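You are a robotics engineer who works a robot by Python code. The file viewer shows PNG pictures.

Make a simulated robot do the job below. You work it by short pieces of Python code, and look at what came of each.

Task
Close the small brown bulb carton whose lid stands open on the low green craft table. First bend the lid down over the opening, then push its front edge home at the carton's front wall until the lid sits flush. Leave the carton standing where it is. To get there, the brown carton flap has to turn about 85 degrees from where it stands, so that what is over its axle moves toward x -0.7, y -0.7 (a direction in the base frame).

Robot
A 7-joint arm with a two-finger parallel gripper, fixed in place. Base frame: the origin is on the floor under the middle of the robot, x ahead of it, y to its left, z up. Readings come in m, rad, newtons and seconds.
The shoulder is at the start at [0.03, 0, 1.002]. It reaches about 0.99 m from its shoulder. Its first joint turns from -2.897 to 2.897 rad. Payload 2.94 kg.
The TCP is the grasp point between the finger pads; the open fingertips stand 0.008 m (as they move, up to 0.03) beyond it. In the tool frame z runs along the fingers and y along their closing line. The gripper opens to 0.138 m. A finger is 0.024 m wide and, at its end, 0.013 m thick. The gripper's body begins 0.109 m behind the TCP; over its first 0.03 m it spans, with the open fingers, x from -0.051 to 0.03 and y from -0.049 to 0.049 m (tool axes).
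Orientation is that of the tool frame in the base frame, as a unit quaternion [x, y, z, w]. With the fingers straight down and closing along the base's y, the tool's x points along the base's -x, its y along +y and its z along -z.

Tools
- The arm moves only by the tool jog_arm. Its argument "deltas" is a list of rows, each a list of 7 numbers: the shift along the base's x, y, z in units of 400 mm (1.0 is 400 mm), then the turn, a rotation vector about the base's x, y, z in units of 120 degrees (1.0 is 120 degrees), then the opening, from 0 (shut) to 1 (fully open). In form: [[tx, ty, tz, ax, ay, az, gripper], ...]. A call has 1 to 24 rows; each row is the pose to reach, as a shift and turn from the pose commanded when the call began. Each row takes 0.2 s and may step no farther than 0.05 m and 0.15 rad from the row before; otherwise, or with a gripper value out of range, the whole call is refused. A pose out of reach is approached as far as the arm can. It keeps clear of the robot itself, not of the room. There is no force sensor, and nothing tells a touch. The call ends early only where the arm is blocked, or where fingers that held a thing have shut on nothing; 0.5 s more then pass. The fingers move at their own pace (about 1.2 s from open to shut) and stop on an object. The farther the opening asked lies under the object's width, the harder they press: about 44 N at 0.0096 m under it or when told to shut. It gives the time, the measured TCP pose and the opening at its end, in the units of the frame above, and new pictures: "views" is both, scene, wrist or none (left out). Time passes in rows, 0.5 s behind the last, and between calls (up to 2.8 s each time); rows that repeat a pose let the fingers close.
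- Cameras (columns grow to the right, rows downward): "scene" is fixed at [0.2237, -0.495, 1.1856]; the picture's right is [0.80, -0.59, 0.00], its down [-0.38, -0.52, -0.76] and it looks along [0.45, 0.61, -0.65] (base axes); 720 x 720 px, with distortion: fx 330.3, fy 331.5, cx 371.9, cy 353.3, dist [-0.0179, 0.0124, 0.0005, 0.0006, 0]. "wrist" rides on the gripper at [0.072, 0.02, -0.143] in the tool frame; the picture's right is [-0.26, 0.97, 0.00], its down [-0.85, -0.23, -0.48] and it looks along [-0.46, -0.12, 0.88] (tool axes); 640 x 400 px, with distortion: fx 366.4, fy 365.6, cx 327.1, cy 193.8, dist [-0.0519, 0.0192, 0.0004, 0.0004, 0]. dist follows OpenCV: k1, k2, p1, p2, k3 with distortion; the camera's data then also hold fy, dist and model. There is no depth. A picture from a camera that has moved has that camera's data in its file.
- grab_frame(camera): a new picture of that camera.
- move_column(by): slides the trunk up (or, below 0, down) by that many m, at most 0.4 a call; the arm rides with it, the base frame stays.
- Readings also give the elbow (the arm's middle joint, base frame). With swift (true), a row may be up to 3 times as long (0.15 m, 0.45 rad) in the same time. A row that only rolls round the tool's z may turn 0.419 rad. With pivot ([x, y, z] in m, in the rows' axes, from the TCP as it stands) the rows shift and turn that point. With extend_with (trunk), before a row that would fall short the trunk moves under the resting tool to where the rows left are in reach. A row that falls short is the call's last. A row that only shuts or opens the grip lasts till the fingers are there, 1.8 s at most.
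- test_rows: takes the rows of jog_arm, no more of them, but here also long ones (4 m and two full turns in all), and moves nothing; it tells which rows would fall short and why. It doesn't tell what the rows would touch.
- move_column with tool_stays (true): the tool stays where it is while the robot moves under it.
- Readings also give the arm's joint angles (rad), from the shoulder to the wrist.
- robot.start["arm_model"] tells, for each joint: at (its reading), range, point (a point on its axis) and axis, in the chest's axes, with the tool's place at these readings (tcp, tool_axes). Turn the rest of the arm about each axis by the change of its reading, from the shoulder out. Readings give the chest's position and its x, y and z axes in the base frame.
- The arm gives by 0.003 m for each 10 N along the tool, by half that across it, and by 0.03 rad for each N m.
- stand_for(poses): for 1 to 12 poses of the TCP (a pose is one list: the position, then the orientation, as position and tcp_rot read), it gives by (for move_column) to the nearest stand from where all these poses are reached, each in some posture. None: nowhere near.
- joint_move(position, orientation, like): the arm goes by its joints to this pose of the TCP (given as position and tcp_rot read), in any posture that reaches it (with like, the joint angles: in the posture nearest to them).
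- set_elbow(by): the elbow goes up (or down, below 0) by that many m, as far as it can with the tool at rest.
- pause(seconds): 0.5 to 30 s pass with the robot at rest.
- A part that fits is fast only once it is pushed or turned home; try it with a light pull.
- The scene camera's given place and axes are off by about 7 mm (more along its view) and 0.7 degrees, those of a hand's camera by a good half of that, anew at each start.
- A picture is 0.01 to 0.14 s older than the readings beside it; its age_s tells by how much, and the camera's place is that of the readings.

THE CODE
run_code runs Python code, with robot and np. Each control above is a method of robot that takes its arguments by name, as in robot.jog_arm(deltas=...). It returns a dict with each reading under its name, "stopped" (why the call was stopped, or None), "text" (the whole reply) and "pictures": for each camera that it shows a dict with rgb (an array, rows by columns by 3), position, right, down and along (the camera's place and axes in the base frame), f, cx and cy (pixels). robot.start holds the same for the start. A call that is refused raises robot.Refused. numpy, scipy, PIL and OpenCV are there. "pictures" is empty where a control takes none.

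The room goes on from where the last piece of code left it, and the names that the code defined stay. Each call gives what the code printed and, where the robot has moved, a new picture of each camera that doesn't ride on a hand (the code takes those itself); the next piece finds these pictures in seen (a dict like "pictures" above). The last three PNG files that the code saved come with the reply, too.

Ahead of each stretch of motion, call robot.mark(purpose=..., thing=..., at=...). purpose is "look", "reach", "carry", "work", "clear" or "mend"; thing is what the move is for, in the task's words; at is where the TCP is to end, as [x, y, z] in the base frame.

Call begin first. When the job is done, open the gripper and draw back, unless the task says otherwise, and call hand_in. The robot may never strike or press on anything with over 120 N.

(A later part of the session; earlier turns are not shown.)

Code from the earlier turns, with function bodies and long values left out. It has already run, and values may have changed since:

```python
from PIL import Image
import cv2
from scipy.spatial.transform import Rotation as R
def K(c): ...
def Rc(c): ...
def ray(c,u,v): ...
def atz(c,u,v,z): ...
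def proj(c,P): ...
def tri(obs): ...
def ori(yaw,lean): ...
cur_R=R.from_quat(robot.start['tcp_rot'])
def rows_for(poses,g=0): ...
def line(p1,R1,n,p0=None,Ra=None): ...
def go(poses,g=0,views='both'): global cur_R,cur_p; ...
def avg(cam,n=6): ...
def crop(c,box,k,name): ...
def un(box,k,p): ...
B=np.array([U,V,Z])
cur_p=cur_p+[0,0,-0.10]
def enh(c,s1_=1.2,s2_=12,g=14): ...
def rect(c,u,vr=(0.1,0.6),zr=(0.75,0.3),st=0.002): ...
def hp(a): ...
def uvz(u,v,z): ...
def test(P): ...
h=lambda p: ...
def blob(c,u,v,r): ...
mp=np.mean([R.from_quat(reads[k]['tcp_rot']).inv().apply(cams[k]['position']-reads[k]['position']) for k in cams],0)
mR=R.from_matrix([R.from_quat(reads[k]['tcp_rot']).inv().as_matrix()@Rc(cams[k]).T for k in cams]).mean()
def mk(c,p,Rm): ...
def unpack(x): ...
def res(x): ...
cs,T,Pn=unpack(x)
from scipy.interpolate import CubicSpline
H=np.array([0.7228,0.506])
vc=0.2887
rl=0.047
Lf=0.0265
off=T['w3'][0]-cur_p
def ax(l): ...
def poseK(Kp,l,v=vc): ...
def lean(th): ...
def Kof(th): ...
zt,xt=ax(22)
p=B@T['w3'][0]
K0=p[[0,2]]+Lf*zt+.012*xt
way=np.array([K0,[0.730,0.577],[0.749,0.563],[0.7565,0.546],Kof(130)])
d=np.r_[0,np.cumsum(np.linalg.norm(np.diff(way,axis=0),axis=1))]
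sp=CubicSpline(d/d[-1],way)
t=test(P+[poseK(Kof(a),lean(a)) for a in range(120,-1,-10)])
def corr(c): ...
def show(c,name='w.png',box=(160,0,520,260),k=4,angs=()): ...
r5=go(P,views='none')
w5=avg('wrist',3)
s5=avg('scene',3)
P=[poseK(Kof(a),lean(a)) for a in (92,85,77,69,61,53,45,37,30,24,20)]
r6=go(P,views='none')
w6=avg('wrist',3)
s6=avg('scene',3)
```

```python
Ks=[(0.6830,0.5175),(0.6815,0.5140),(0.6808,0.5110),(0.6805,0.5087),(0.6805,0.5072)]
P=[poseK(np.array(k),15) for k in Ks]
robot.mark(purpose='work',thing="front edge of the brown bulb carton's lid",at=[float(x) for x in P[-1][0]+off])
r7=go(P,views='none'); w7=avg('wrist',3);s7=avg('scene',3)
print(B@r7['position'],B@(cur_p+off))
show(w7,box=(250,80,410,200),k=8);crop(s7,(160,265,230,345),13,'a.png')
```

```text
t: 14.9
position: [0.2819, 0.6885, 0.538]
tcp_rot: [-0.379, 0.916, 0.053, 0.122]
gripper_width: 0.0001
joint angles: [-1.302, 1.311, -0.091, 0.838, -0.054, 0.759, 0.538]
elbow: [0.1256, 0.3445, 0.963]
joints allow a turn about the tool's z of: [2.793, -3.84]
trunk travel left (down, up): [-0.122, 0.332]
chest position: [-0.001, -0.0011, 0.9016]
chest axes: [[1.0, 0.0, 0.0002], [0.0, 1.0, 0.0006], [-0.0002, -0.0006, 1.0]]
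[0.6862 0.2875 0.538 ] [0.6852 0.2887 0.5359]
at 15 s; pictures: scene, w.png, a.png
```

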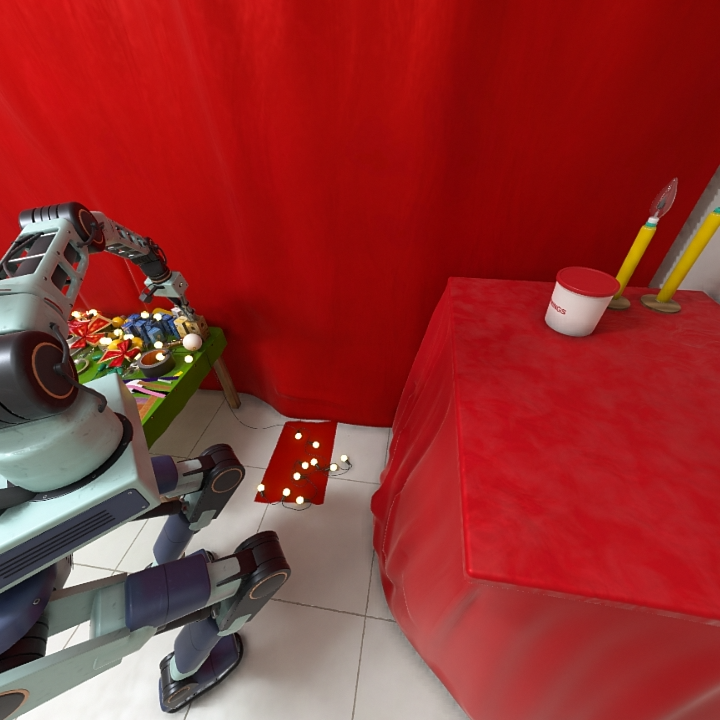

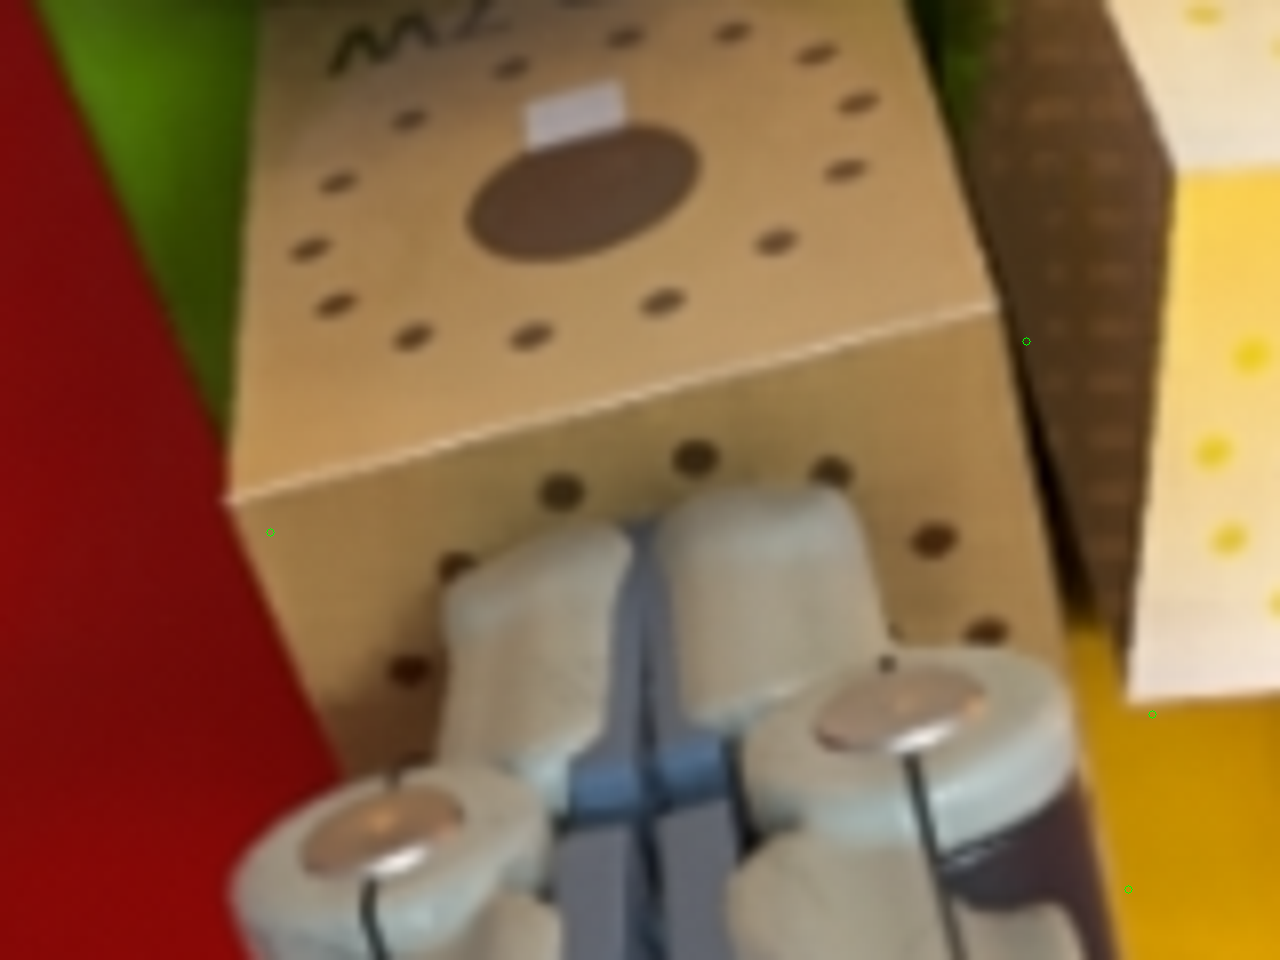

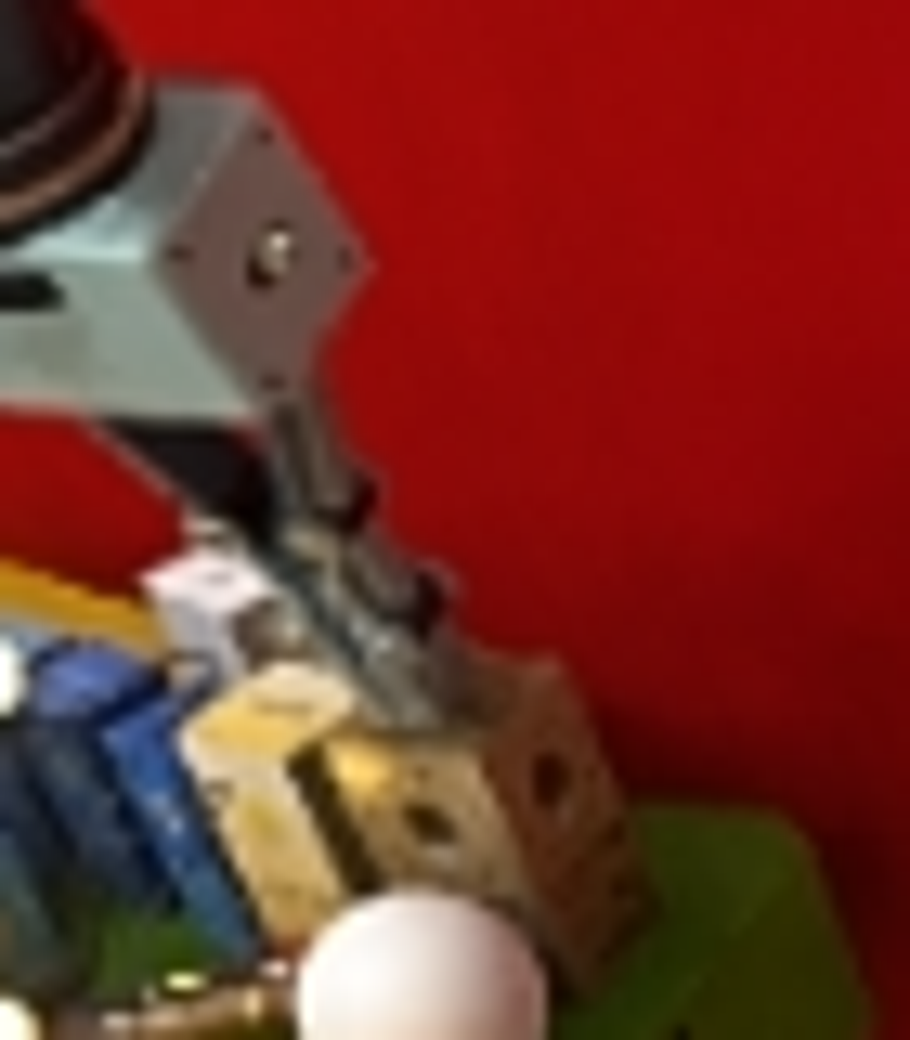

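```python
P=line(cur_p+uvz(-0.001,0,0.03),cur_R,5)
robot.mark(purpose='clear',thing="lid of the brown bulb carton",at=[float(x) for x in P[-1][0]+off])
r8=go(P,views='none'); w8=avg('wrist',3);s8=avg('scene',3)
show(w8,box=(240,40,400,180),k=8);crop(s8,(160,265,230,345),13,'a.png')
```

```text
t: 16.4
position: [0.2797, 0.6888, 0.5647]
tcp_rot: [-0.38, 0.916, 0.052, 0.12]
gripper_width: 0.0001
joint angles: [-1.302, 1.253, -0.089, 0.871, -0.056, 0.785, 0.532]
elbow: [0.126, 0.3407, 0.9805]
joints allow a turn about the tool's z of: [2.793, -3.84]
trunk travel left (down, up): [-0.122, 0.332]
chest position: [-0.0009, -0.0008, 0.9015]
chest axes: [[1.0, 0.0, 0.0], [0.0, 1.0, 0.0], [0.0, 0.0, 1.0]]
at 16 s; pictures: scene, w.png, a.png
```

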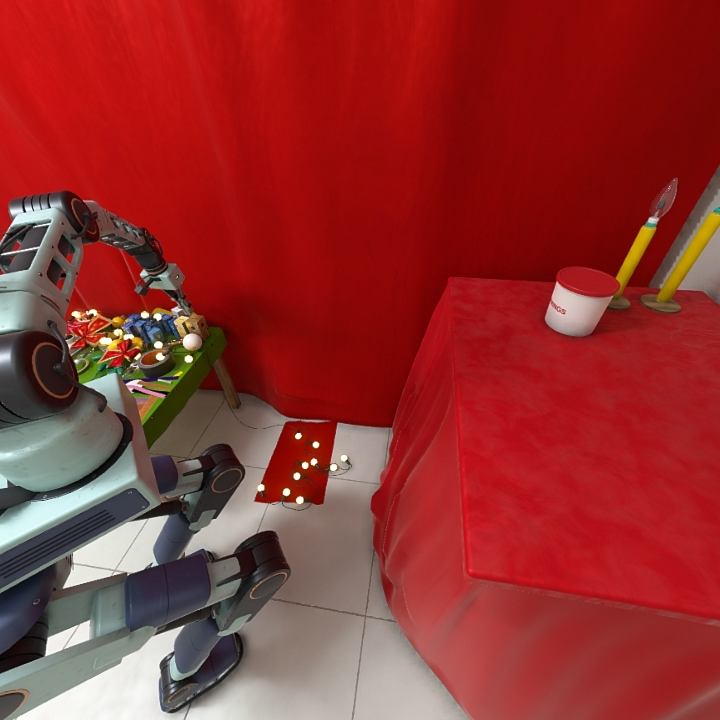

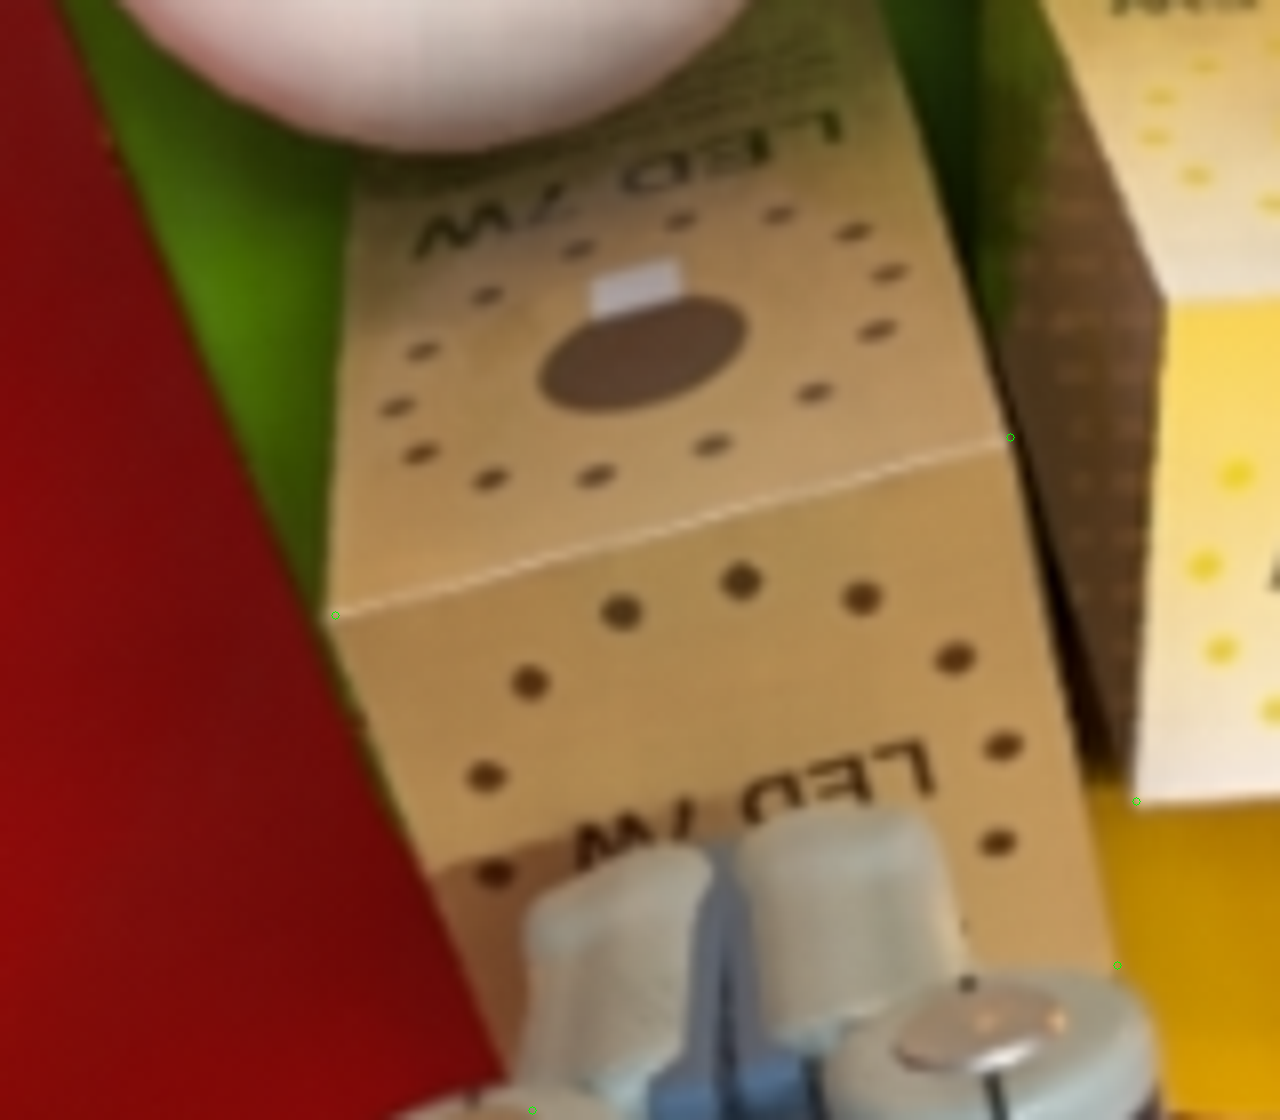

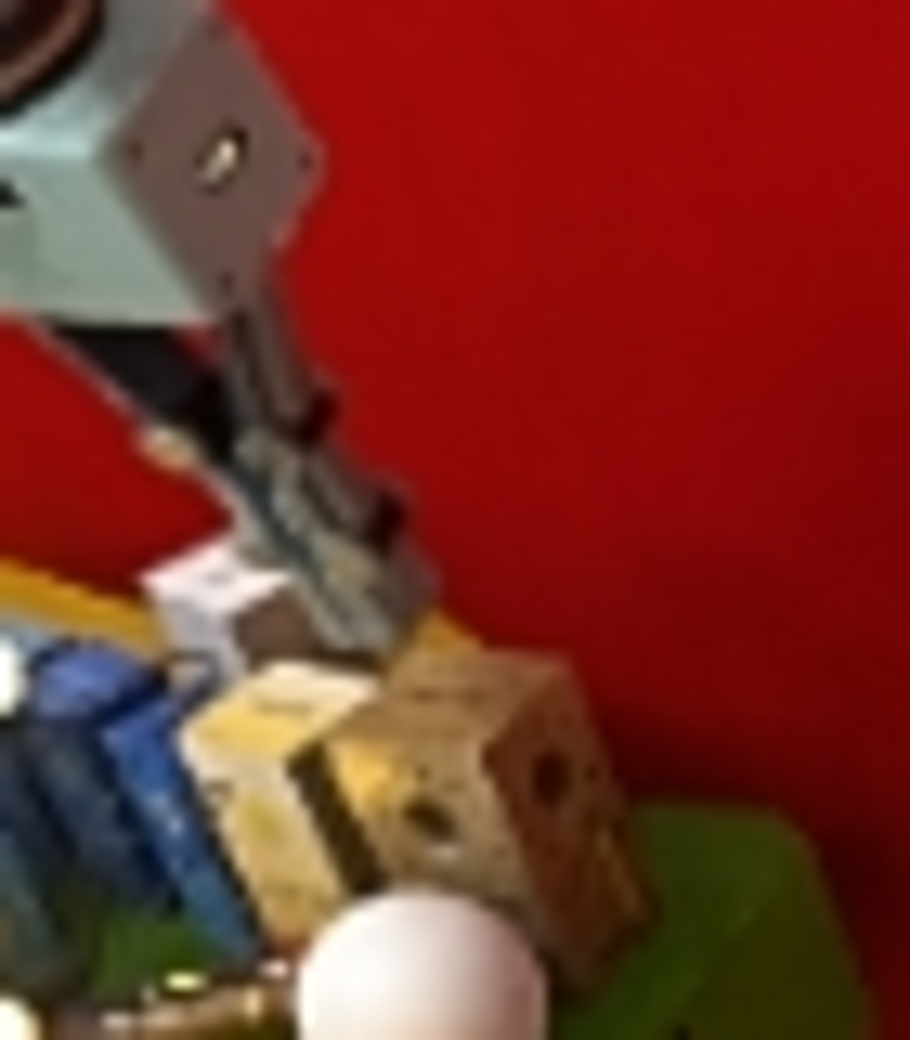

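```python
P=line(cur_p+uvz(-0.08,-0.03,0.125),cur_R,10)
rows=rows_for(P,1)
for i in range(2): rows[i][6]=0
rows=[[float(x) for x in r] for r in rows]
t=robot.test_rows(deltas=rows)['text'];print(t)
if 'would fall short' not in t:
    robot.mark(purpose='clear',thing="brown bulb carton",at=[float(x) for x in P[-1][0]+off])
    r9=robot.jog_arm(deltas=rows,views='none');print(r9['text']);cur_p=P[-1][0]
    w9=avg('wrist',3);s9=avg('scene',3)
    show(w9,box=(240,0,520,200),k=5);crop(s9,(130,270,250,390),8,'a.png')
```

```text
every row is in reach
t: 18.6
position: [0.2454, 0.6104, 0.6899]
tcp_rot: [-0.377, 0.917, 0.05, 0.123]
gripper_width: 0.1382
joint angles: [-1.354, 0.792, -0.108, 1.407, -0.077, 0.716, 0.559]
elbow: [0.0952, 0.2715, 1.1292]
joints allow a turn about the tool's z of: [2.967, -4.189]
trunk travel left (down, up): [-0.122, 0.332]
chest position: [-0.0009, -0.0009, 0.9015]
chest axes: [[1.0, 0.0, 0.0], [0.0, 1.0, 0.0001], [0.0, -0.0001, 1.0]]
at 19 s; pictures: scene, w.png, a.png
```

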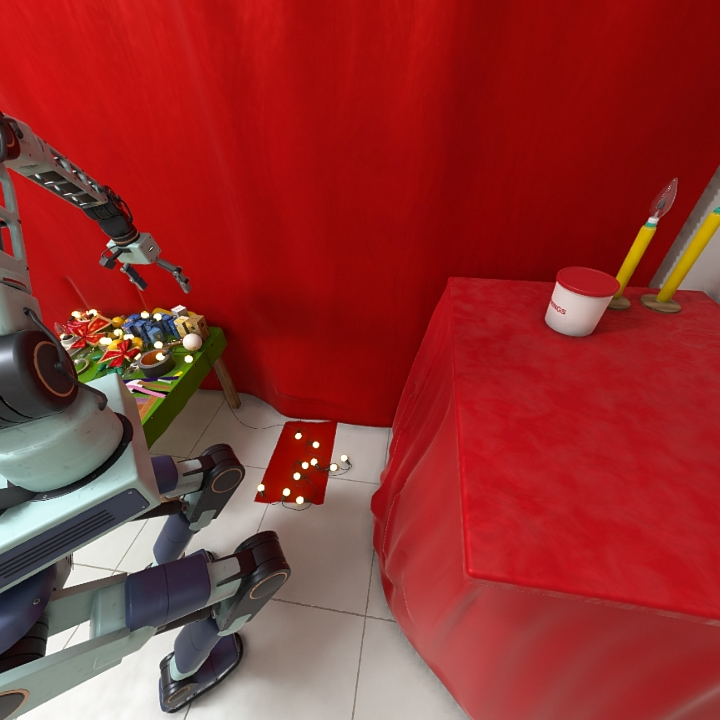

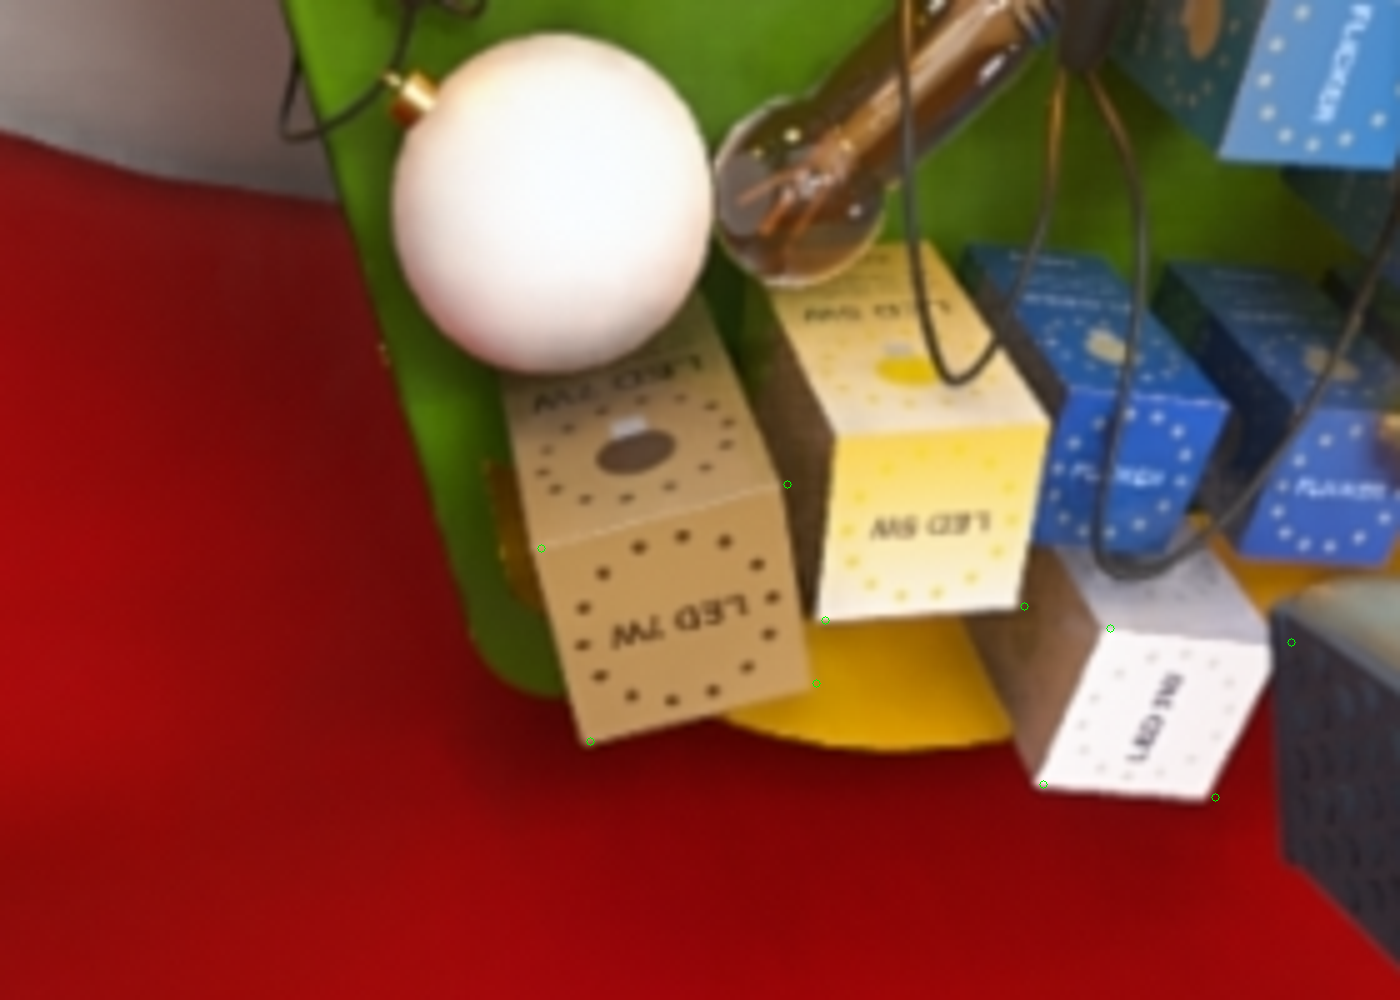

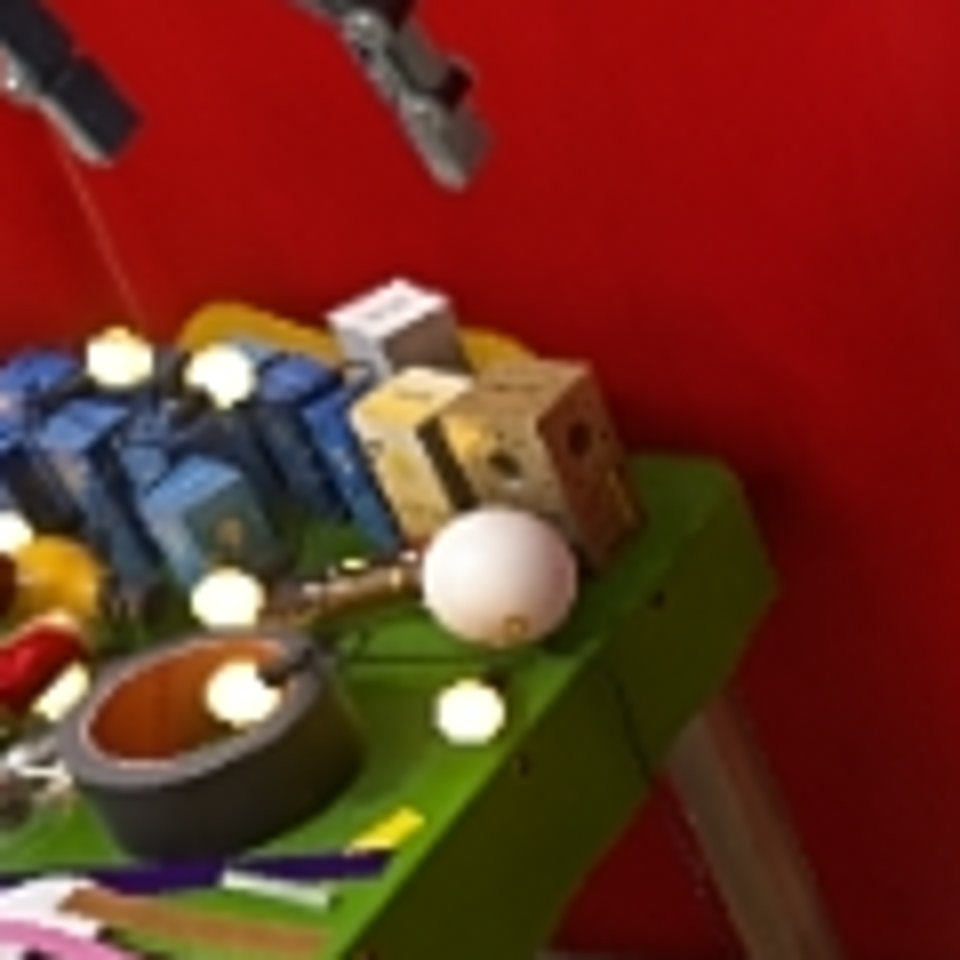

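Request:
hand_in()

```text
Handed in.
```

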